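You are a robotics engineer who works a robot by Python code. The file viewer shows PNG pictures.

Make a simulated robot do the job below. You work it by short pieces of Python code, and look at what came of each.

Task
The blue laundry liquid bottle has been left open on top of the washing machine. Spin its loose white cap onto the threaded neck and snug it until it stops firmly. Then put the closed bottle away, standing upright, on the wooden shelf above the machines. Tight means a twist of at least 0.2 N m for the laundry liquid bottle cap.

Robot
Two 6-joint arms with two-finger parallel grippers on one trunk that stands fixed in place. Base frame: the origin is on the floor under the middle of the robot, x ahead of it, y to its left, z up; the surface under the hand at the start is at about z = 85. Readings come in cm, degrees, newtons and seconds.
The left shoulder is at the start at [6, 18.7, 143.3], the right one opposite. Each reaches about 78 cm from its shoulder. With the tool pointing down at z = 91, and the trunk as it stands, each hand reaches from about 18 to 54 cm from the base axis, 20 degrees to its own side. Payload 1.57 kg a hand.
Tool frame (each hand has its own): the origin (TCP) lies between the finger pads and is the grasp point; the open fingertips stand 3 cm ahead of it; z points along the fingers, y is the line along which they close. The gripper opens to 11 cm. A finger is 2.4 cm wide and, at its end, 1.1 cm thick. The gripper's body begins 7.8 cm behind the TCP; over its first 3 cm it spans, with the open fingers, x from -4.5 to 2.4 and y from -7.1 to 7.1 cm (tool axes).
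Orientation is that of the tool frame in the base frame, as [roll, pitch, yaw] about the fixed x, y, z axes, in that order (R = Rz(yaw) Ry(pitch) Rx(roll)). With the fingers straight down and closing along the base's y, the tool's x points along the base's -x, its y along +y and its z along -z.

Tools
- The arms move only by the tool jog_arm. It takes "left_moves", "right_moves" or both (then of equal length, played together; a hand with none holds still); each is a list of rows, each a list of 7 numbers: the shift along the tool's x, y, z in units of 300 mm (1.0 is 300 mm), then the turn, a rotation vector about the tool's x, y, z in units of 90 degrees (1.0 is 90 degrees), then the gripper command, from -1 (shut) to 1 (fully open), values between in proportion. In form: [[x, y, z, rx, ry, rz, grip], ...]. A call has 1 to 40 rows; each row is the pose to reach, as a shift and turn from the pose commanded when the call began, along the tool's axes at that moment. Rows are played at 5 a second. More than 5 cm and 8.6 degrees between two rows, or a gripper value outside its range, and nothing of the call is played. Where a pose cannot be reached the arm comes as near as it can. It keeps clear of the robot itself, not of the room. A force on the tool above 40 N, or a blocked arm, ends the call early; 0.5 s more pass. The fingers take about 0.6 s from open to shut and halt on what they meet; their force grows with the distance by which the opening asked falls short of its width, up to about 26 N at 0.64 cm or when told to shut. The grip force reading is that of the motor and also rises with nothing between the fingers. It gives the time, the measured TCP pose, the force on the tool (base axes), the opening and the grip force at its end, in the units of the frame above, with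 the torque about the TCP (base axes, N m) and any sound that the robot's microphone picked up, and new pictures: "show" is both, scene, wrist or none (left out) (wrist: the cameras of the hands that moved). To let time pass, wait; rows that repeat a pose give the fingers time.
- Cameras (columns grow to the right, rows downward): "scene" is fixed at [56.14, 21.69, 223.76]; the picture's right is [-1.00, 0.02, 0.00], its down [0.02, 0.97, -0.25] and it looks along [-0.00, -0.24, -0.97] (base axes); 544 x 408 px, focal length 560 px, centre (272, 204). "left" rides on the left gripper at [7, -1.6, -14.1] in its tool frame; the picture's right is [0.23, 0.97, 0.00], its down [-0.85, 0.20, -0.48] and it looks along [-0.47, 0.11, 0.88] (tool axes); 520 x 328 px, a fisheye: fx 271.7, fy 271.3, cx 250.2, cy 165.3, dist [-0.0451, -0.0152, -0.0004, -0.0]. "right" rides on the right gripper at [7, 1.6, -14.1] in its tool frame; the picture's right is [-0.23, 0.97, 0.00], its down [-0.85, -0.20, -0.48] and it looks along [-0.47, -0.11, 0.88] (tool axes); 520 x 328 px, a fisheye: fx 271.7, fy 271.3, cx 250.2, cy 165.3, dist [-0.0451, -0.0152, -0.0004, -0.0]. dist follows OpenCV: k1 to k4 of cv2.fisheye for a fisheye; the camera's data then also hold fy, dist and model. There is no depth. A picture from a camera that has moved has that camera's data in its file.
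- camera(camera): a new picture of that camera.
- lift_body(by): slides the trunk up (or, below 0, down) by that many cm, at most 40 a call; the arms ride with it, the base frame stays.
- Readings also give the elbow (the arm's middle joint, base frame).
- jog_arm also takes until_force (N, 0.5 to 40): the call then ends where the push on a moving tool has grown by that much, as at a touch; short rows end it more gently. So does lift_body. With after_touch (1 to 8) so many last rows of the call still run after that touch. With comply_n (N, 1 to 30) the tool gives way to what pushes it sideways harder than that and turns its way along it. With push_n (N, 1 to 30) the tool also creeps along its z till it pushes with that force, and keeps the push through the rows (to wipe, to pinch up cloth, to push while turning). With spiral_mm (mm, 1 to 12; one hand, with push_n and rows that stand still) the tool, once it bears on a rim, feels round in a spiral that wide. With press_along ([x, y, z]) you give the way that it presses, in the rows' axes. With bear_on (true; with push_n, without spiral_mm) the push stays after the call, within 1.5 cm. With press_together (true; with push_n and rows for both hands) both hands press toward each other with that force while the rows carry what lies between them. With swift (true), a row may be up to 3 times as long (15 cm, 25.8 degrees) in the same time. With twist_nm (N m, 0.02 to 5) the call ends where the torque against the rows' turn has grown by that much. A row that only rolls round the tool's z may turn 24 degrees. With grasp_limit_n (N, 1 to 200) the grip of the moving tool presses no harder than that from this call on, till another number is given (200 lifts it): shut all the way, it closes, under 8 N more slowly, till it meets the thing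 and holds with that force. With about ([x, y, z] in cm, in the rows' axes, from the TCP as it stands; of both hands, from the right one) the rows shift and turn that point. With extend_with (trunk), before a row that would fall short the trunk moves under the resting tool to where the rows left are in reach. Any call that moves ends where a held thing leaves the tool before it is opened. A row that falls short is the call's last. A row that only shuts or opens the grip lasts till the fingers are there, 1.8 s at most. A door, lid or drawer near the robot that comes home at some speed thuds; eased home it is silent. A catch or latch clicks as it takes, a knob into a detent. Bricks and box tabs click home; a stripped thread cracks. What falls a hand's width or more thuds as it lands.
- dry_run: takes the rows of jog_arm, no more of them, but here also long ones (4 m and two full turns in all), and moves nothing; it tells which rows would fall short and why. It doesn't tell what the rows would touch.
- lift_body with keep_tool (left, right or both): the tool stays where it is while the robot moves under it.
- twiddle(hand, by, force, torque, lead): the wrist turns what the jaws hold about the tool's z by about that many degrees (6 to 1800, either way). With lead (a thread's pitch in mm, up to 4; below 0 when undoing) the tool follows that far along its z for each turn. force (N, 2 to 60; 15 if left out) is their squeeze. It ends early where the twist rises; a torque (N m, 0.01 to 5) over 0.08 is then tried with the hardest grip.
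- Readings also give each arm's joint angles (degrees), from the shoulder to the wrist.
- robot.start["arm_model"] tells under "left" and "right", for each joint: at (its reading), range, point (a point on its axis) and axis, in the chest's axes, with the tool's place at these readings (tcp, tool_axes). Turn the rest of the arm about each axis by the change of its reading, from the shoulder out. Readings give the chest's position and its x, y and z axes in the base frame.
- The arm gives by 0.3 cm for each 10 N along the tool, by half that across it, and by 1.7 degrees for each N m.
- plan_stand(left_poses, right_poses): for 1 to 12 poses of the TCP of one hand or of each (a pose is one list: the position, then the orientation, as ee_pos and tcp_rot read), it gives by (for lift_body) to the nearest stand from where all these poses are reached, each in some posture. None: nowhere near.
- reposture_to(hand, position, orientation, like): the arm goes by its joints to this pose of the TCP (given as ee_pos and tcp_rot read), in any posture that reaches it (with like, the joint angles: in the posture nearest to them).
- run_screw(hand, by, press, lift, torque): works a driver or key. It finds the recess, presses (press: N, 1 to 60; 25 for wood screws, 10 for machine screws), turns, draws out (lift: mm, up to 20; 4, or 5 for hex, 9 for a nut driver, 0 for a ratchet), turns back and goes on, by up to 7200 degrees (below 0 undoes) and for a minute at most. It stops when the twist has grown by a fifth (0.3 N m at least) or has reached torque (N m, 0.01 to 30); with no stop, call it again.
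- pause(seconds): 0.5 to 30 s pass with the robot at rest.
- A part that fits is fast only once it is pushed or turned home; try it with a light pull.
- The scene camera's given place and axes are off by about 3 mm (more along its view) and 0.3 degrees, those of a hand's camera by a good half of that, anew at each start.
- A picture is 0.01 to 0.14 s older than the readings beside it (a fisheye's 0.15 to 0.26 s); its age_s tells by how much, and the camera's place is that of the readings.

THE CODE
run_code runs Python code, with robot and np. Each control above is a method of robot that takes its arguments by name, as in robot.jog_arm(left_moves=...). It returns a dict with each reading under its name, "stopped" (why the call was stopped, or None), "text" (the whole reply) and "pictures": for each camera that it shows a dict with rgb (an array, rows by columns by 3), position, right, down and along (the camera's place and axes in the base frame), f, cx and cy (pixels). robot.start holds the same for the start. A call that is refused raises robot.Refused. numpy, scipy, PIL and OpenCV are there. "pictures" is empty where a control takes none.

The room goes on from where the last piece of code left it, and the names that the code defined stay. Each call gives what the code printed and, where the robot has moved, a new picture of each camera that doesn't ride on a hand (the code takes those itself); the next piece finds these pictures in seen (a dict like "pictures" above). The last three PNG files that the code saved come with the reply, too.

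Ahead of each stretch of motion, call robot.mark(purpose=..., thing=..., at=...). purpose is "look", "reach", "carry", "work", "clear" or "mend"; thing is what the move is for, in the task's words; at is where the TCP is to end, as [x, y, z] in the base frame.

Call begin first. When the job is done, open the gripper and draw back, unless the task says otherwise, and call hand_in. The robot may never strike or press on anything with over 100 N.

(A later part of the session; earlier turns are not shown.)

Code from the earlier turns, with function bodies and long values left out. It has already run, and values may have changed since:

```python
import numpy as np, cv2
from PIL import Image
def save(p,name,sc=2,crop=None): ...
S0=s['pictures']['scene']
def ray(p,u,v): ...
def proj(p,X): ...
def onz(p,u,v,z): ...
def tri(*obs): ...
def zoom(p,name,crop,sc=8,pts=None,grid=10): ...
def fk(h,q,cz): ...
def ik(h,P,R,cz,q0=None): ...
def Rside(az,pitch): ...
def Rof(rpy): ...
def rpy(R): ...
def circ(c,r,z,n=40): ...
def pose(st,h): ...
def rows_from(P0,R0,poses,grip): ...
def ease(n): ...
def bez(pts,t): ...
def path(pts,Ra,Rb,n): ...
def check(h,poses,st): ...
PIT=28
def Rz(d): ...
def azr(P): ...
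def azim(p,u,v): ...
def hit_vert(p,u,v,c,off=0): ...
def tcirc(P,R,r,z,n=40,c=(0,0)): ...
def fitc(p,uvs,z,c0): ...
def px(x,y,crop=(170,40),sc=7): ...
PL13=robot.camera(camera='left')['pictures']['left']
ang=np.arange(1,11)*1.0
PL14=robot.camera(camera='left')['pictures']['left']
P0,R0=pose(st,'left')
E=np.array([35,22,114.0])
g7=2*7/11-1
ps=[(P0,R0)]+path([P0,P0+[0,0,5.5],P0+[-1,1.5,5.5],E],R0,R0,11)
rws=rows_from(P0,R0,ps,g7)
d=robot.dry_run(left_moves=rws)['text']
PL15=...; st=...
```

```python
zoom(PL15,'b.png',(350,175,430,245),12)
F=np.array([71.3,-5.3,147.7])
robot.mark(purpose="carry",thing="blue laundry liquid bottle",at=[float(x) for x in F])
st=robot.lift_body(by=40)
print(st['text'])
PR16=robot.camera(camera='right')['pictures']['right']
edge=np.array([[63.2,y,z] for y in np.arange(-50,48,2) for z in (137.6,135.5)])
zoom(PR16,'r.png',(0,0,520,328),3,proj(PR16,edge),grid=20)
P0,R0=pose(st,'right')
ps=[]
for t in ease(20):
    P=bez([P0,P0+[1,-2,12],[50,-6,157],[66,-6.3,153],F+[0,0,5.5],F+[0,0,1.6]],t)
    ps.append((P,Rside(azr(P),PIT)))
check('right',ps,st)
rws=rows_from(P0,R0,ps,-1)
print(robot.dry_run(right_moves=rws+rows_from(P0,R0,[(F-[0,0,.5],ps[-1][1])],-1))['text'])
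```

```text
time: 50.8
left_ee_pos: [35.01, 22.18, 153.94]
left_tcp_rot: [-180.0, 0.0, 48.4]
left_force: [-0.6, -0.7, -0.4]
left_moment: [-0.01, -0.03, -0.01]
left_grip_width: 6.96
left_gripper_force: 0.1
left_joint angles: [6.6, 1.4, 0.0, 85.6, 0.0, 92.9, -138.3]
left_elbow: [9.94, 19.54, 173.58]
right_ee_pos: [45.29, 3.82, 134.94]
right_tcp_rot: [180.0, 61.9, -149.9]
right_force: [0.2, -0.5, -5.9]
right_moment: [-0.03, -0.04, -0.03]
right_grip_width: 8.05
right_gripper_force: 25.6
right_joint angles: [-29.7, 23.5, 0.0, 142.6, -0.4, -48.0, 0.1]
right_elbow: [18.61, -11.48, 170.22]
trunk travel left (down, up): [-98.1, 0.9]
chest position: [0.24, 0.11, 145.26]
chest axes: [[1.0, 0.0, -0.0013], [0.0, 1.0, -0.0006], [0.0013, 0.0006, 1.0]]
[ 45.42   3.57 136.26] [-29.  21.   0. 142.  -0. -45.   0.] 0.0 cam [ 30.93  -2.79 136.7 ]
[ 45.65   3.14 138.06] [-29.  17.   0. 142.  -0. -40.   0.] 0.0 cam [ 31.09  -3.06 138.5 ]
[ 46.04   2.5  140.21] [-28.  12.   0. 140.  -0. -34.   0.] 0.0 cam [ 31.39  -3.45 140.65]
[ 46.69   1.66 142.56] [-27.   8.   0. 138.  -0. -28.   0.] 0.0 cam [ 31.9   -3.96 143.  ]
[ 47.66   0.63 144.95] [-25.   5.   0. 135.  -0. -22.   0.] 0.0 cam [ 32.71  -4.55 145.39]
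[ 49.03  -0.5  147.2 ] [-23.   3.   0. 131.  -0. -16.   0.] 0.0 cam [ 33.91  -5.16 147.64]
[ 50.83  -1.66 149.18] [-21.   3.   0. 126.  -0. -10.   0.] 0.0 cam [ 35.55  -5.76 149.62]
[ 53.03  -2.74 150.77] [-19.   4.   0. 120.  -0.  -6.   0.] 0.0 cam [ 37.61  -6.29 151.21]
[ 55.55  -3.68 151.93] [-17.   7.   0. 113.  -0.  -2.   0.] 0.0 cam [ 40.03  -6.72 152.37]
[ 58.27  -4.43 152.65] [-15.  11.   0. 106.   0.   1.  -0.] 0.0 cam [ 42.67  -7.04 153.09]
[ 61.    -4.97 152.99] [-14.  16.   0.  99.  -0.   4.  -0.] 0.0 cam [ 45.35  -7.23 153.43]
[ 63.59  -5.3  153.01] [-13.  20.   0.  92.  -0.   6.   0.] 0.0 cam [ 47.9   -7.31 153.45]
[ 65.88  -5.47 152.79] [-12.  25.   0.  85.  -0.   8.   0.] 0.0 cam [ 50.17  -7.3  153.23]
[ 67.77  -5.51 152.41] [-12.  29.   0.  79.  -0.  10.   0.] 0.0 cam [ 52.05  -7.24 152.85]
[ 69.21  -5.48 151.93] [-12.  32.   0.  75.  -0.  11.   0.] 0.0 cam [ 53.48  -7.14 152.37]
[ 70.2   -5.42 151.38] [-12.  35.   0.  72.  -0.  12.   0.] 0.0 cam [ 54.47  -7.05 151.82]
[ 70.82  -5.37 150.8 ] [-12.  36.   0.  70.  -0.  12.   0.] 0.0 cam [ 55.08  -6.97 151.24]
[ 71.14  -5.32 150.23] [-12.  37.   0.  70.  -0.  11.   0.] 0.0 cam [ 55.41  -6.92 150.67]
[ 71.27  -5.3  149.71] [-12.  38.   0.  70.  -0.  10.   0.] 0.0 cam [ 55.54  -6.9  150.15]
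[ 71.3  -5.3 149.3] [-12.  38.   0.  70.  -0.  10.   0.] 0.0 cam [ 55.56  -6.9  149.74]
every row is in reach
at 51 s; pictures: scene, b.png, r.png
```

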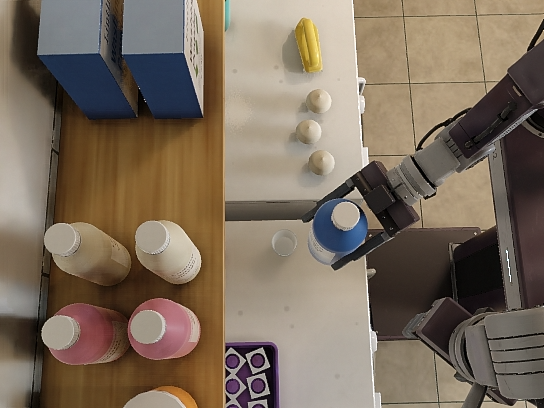

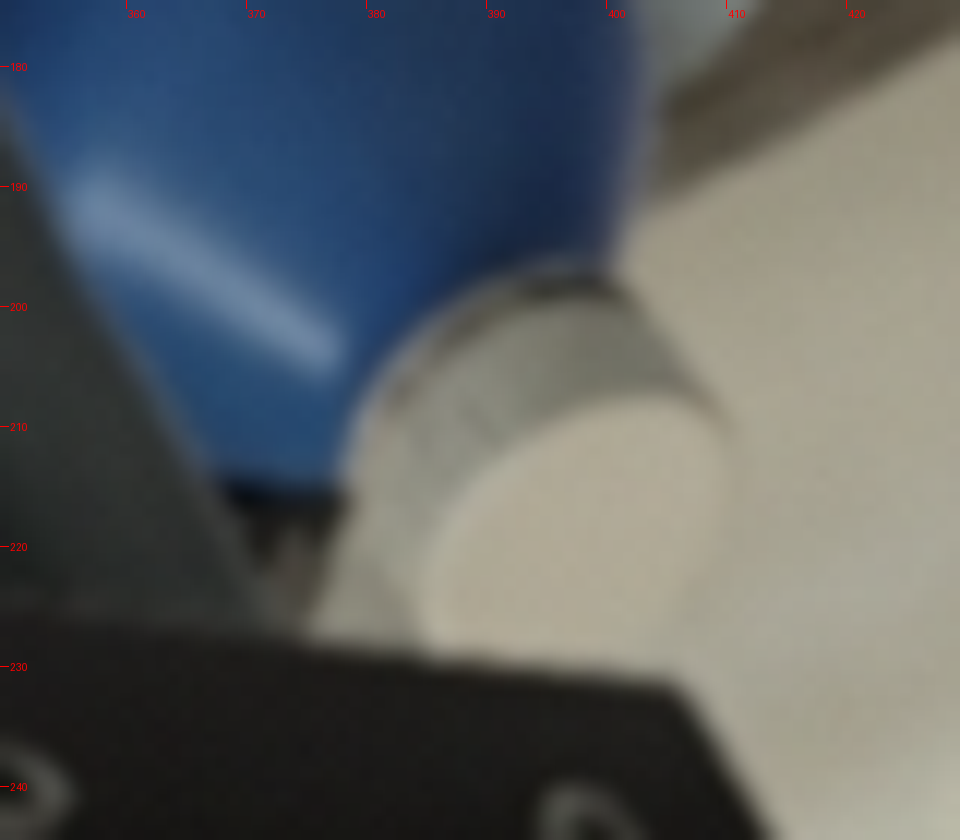

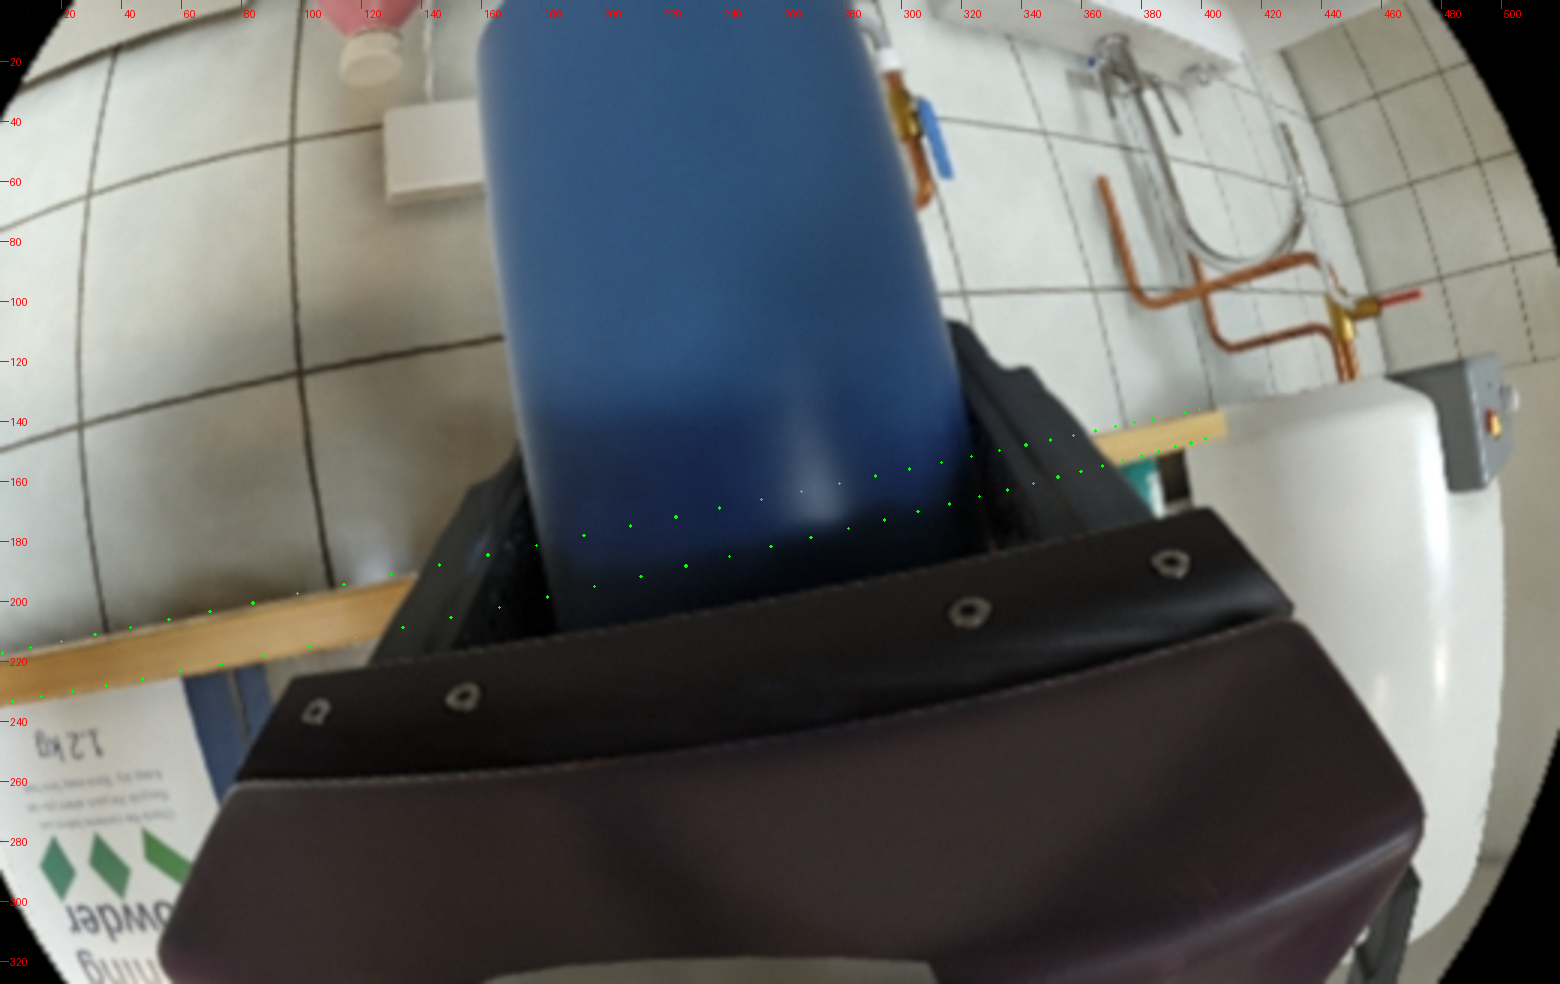

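```python
st=robot.jog_arm(right_moves=rws)
print(st['text'])
PR17=robot.camera(camera='right')['pictures']['right'];save(PR17,'r.png')
S17=robot.camera(camera='scene')['pictures']['scene'];zoom(S17,'a.png',(90,70,330,290),4,grid=20)
```

```text
time: 55.7
left_ee_pos: [35.02, 22.13, 153.99]
left_tcp_rot: [-180.0, 0.0, 48.4]
left_force: [-0.1, 0.4, 0.0]
left_moment: [-0.03, 0.0, -0.05]
left_grip_width: 6.96
left_gripper_force: 0.0
left_joint angles: [6.6, 1.2, 0.0, 85.7, 0.0, 93.0, -138.3]
left_elbow: [10.01, 19.13, 173.81]
right_ee_pos: [71.25, -5.23, 149.44]
right_tcp_rot: [-179.9, 61.8, -168.2]
right_force: [-0.2, -0.5, -5.7]
right_moment: [0.03, -0.03, 0.0]
right_grip_width: 8.05
right_gripper_force: 25.4
right_joint angles: [-11.6, 37.4, 0.0, 71.1, 0.9, 9.6, -1.0]
right_elbow: [25.53, -14.42, 166.18]
right joints allow a turn about the tool's z of: [170.0, -180.0]
trunk travel left (down, up): [-98.1, 0.9]
chest position: [0.39, 0.09, 145.31]
chest axes: [[1.0, 0.0, -0.0022], [0.0, 1.0, -0.0003], [0.0022, 0.0003, 1.0]]
at 56 s; pictures: scene, r.png, a.png
```

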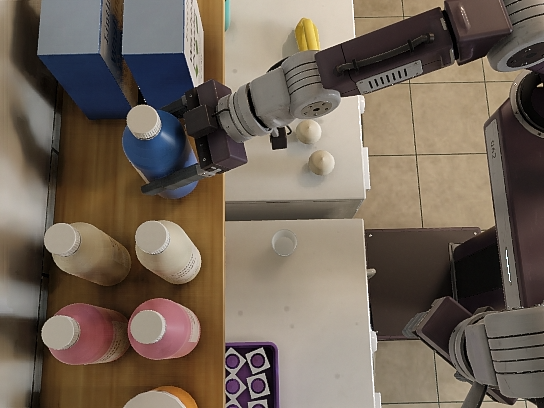

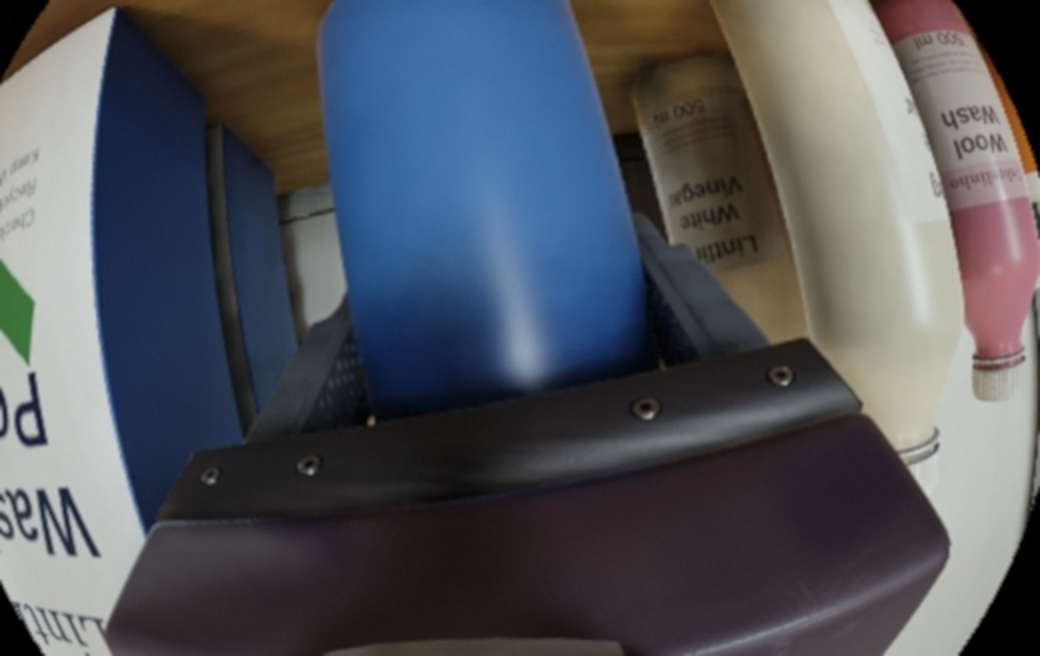

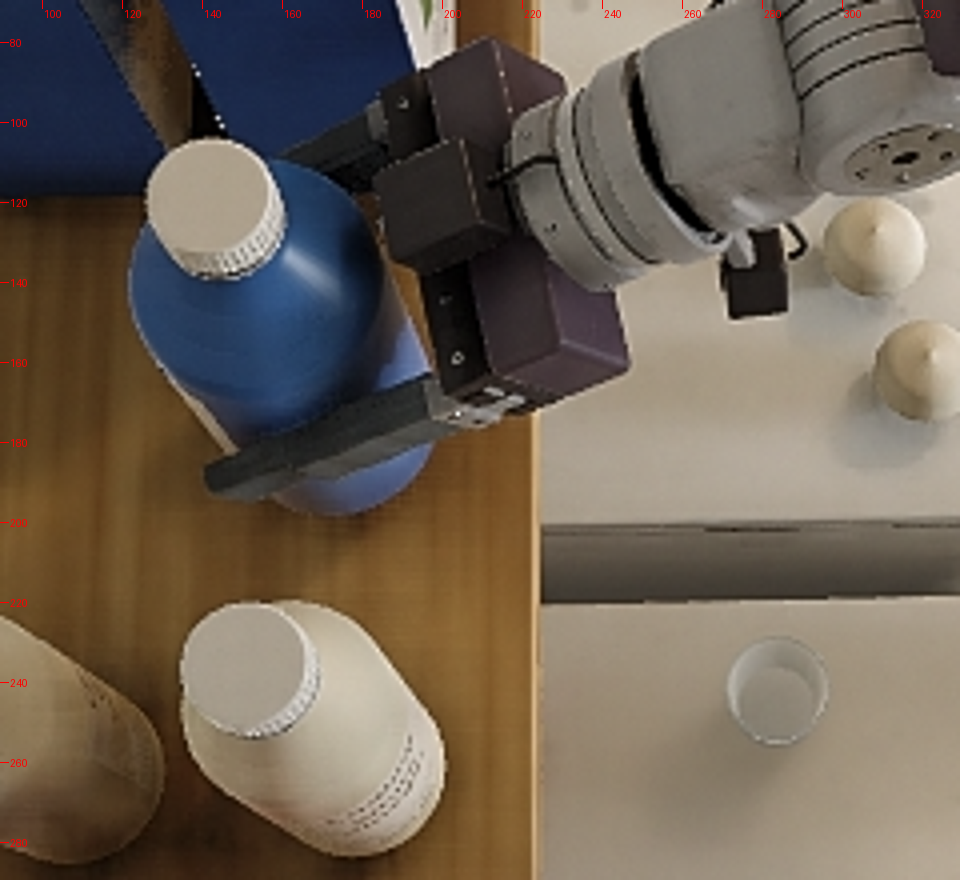

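```python
P0,R0=pose(st,'right')
ps=[(P0+[0,0,-d],R0) for d in (0.4,0.8,1.15,1.4,1.6,1.75,1.9,2.05,2.2,2.35,2.5)]
st=robot.jog_arm(right_moves=rows_from(P0,R0,ps,-1),until_force=7)
print(st['text'])
```

```text
time: 57.8
left_ee_pos: [34.99, 22.12, 154.05]
left_tcp_rot: [-180.0, -0.1, 48.4]
left_force: [-0.3, -0.5, 0.1]
left_moment: [0.01, -0.02, -0.07]
left_grip_width: 6.96
left_gripper_force: 0.1
left_joint angles: [6.6, 1.3, 0.0, 85.6, 0.0, 93.0, -138.3]
left_elbow: [10.01, 19.13, 173.81]
right_ee_pos: [71.31, -5.4, 148.06]
right_tcp_rot: [-179.8, 61.9, -168.1]
right_force: [-0.3, -1.2, -3.0]
right_moment: [-0.05, -0.13, -0.02]
right_grip_width: 8.05
right_gripper_force: 25.5
right_joint angles: [-11.6, 38.3, 0.0, 72.9, 1.0, 6.9, -1.1]
right_elbow: [26.02, -14.7, 165.5]
right joints allow a turn about the tool's z of: [180.0, -180.0]
trunk travel left (down, up): [-98.1, 0.9]
chest position: [0.23, -0.06, 145.27]
chest axes: [[1.0, 0.0, -0.0017], [0.0, 1.0, -0.0002], [0.0017, 0.0002, 1.0]]
stopped in row 8 (right hand): the force on the tool changed by as much as was asked; the commanded pose now lies on the row's line, as far along as the tool got
at 58 s; pictures: scene
```

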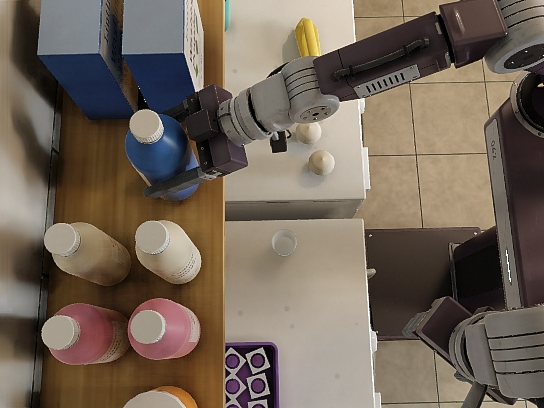

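```python
P0,R0=pose(st,'right')
P1=P0+[0,0,-0.15]
E=P1-18*R0[:,2]
ps=[(P1,R0),(P1,R0)]+path([P1,E],R0,R0,10)
check('right',ps,st)
rws=rows_from(P0,R0,ps,[-1]+[1]*11)
d=robot.dry_run(right_moves=rws)['text'];print(d)
if d.startswith('every'):
    robot.mark(purpose="clear",thing="blue laundry liquid bottle",at=[float(x) for x in E])
    st=robot.jog_arm(right_moves=rws)
    print(st['text'])
    PR18=robot.camera(camera='right')['pictures']['right'];save(PR18,'r.png')
    S18=robot.camera(camera='scene')['pictures']['scene'];zoom(S18,'a.png',(90,70,330,290),4,grid=20)
    Image.fromarray(np.hstack([S0['rgb'],S18['rgb']]).astype(np.uint8)).resize((1632,612)).save('cmp.png')
```

```text
[ 71.31  -5.4  147.91] [-11.  39.   0.  72.   2.   7.  -2.] 0.0 cam [ 55.58  -7.03 148.37]
[ 71.31  -5.4  147.91] [-11.  39.   0.  72.   2.   7.  -2.] 0.0 cam [ 55.58  -7.03 148.37]
[ 70.48  -5.57 148.36] [-11.  37.   0.  75.   2.   6.  -2.] 0.0 cam [ 54.75  -7.2  148.82]
[ 69.17  -5.84 149.08] [-11.  33.   0.  79.   2.   5.  -2.] 0.0 cam [ 53.44  -7.47 149.54]
[ 67.49  -6.19 149.99] [-11.  29.   0.  84.   3.   5.  -3.] 0.0 cam [ 51.76  -7.82 150.45]
[ 65.58  -6.58 151.04] [-11.  25.   0.  89.   3.   4.  -3.] 0.0 cam [ 49.84  -8.21 151.5 ]
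[ 63.54  -7.01 152.15] [-11.  20.   0.  94.   3.   4.  -4.] 0.0 cam [ 47.8   -8.64 152.61]
[ 61.49  -7.43 153.26] [-11.  15.   0.  98.   3.   4.  -4.] 0.0 cam [ 45.76  -9.06 153.73]
[ 59.58  -7.82 154.31] [-11.  11.   0. 102.   3.   5.  -3.] 0.0 cam [ 43.84  -9.45 154.77]
[ 57.9   -8.17 155.22] [-11.   7.   0. 105.   3.   6.  -3.] 0.0 cam [ 42.17  -9.8  155.69]
[ 56.59  -8.44 155.94] [-11.   4.   0. 107.   2.   7.  -3.] 0.0 cam [ 40.86 -10.07 156.4 ]
[ 55.76  -8.61 156.39] [-11.   3.   0. 108.   2.   8.  -3.] 0.0 cam [ 40.03 -10.24 156.85]
every row is in reach
time: 61.3
left_ee_pos: [34.91, 22.11, 154.05]
left_tcp_rot: [-180.0, -0.1, 48.4]
left_force: [0.4, 1.0, 0.4]
left_moment: [0.01, 0.01, 0.03]
left_grip_width: 6.96
left_gripper_force: 0.2
left_joint angles: [6.6, 1.4, 0.0, 85.5, 0.0, 93.0, -138.3]
left_elbow: [9.89, 19.28, 173.65]
right_ee_pos: [55.73, -8.3, 156.16]
right_tcp_rot: [-179.8, 61.9, -168.1]
right_force: [0.0, 0.0, -0.1]
right_moment: [0.04, -0.02, 0.01]
right_grip_width: 11.02
right_gripper_force: 0.0
right_joint angles: [-11.7, 2.6, 0.0, 108.5, 0.0, 7.1, -0.1]
right_elbow: [10.52, -17.83, 173.69]
right joints allow a turn about the tool's z of: [180.0, -180.0]
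trunk travel left (down, up): [-98.1, 0.9]
chest position: [0.17, 0.08, 145.26]
chest axes: [[1.0, 0.0, -0.0006], [0.0, 1.0, -0.0002], [0.0006, 0.0002, 1.0]]
at 61 s; pictures: scene, r.png, a.png, cmp.png
```

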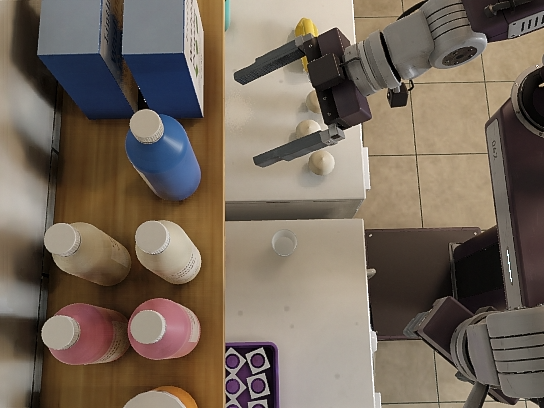

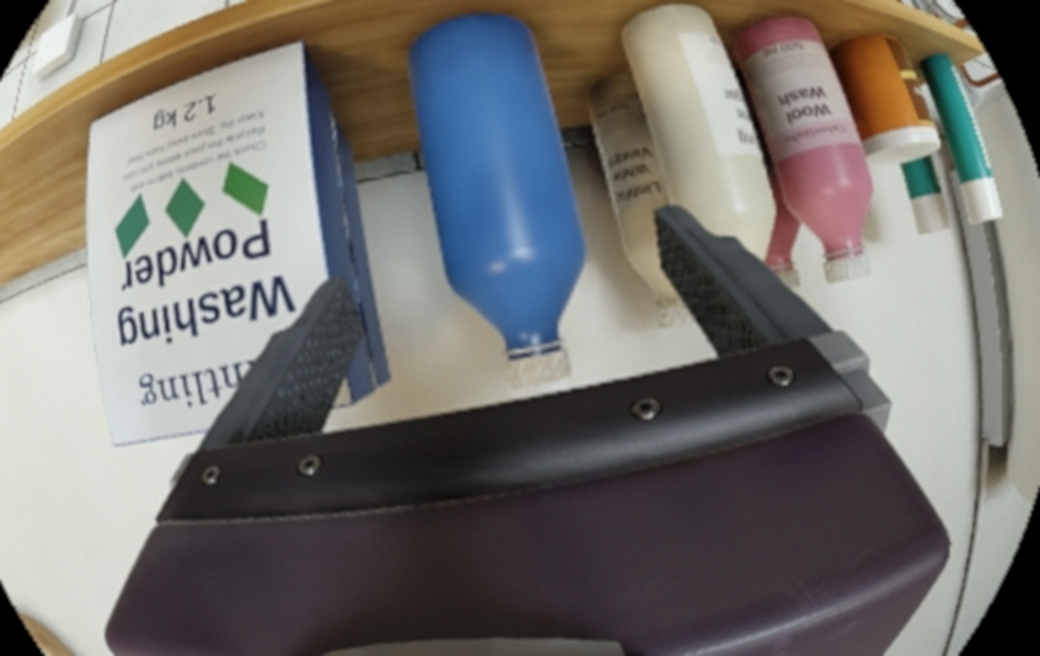

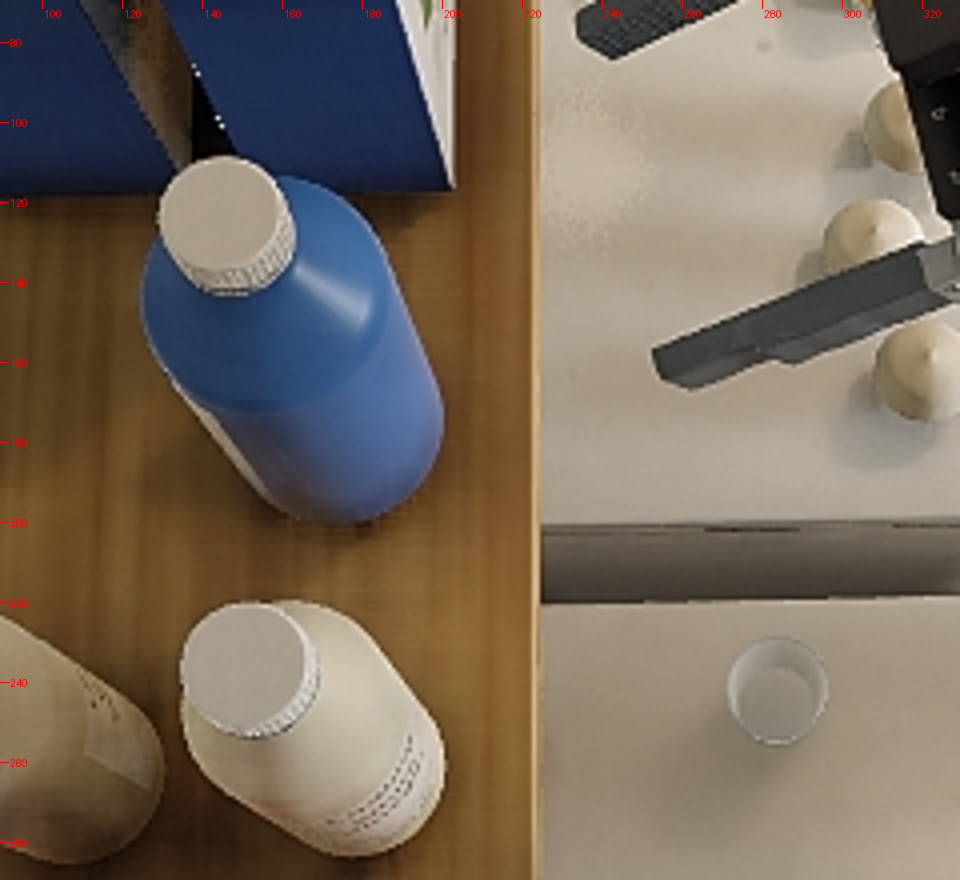

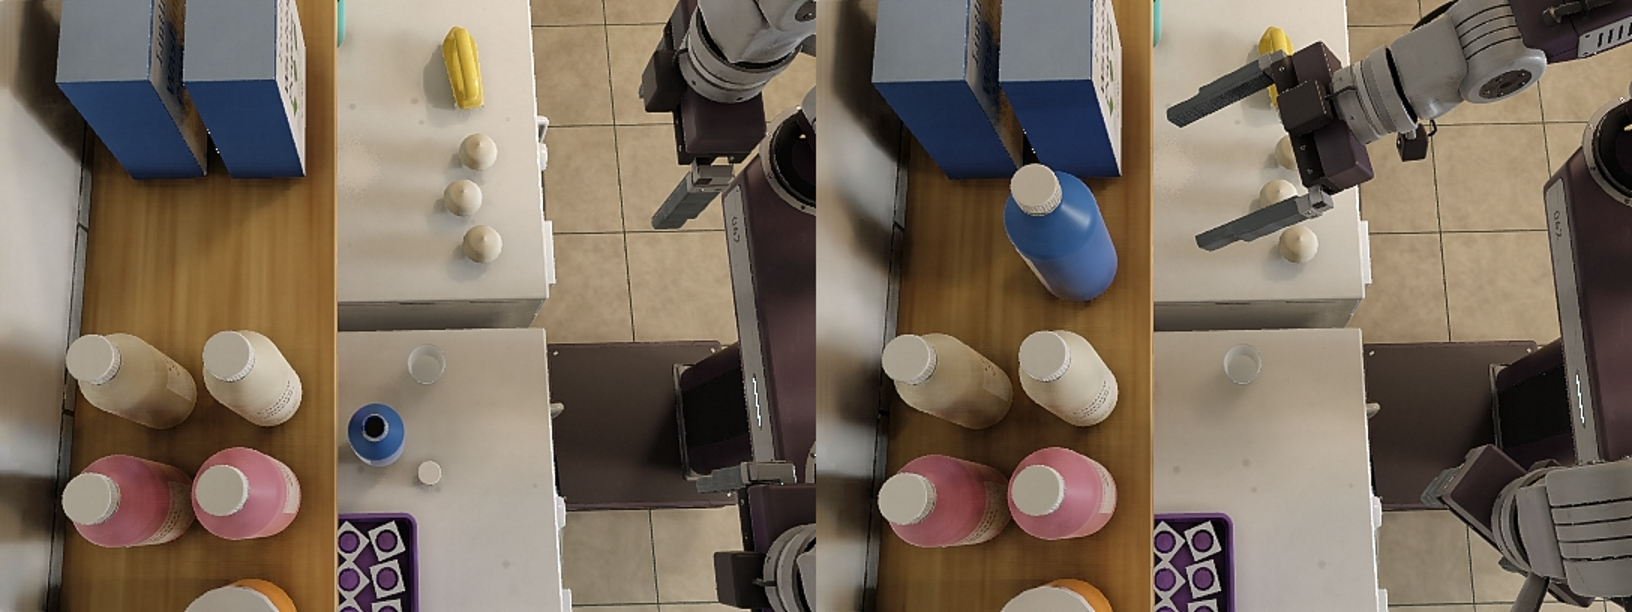

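```python
ims=[robot.camera(camera='right')['pictures']['right'] for i in range(4)]
p=dict(ims[0]);p['rgb']=np.mean([i['rgb'] for i in ims],0)
zoom(p,'a.png',(235,150,305,205),14);zoom(p,'b.png',(390,105,460,160),14)
print(tri((S18,144.5,122.5),(p,270,191)))
```

```text
(array([ 71.19,  -5.07, 159.96]), [0.09, 0.09])
at 61 s; pictures: a.png, b.png
```

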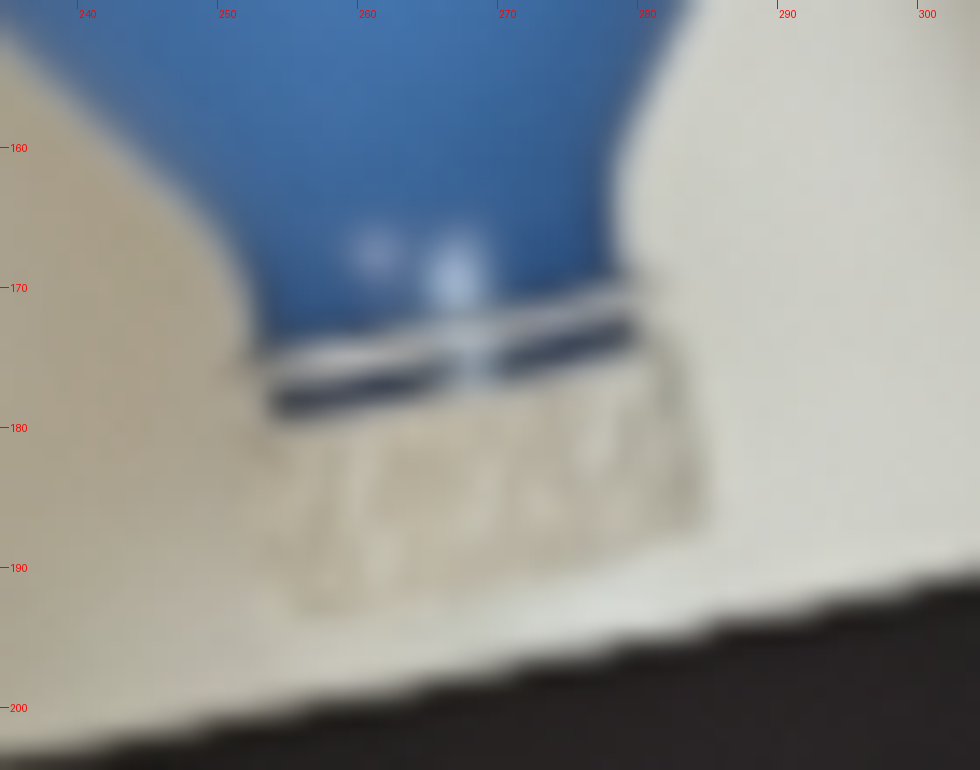

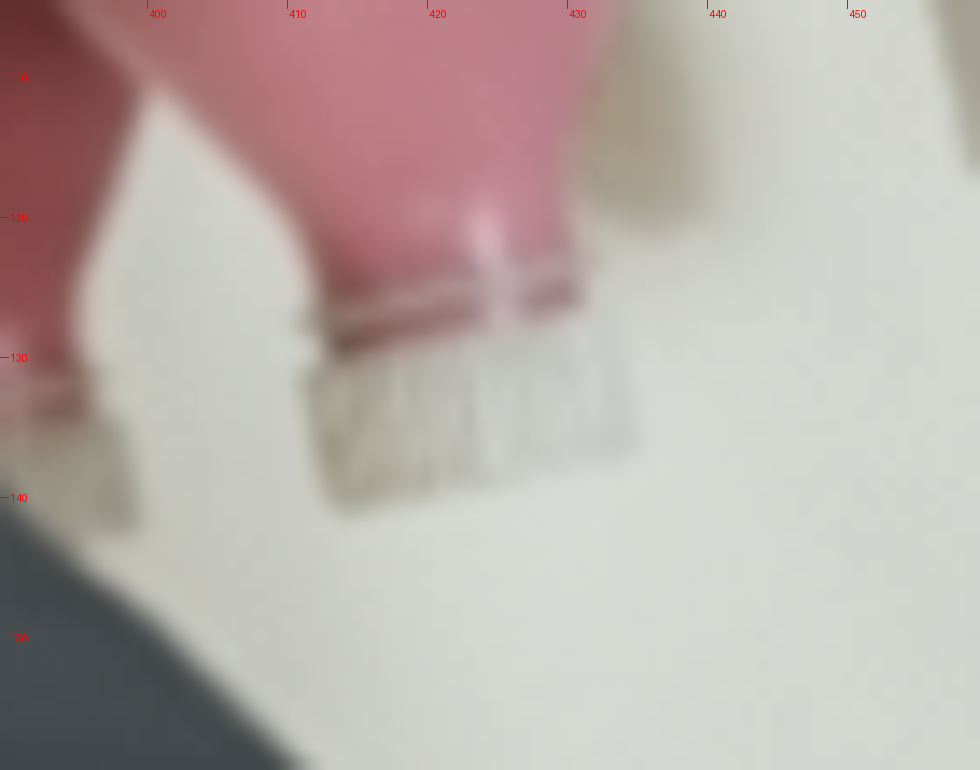

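Request:
hand_in()

```text
Handed in.
```

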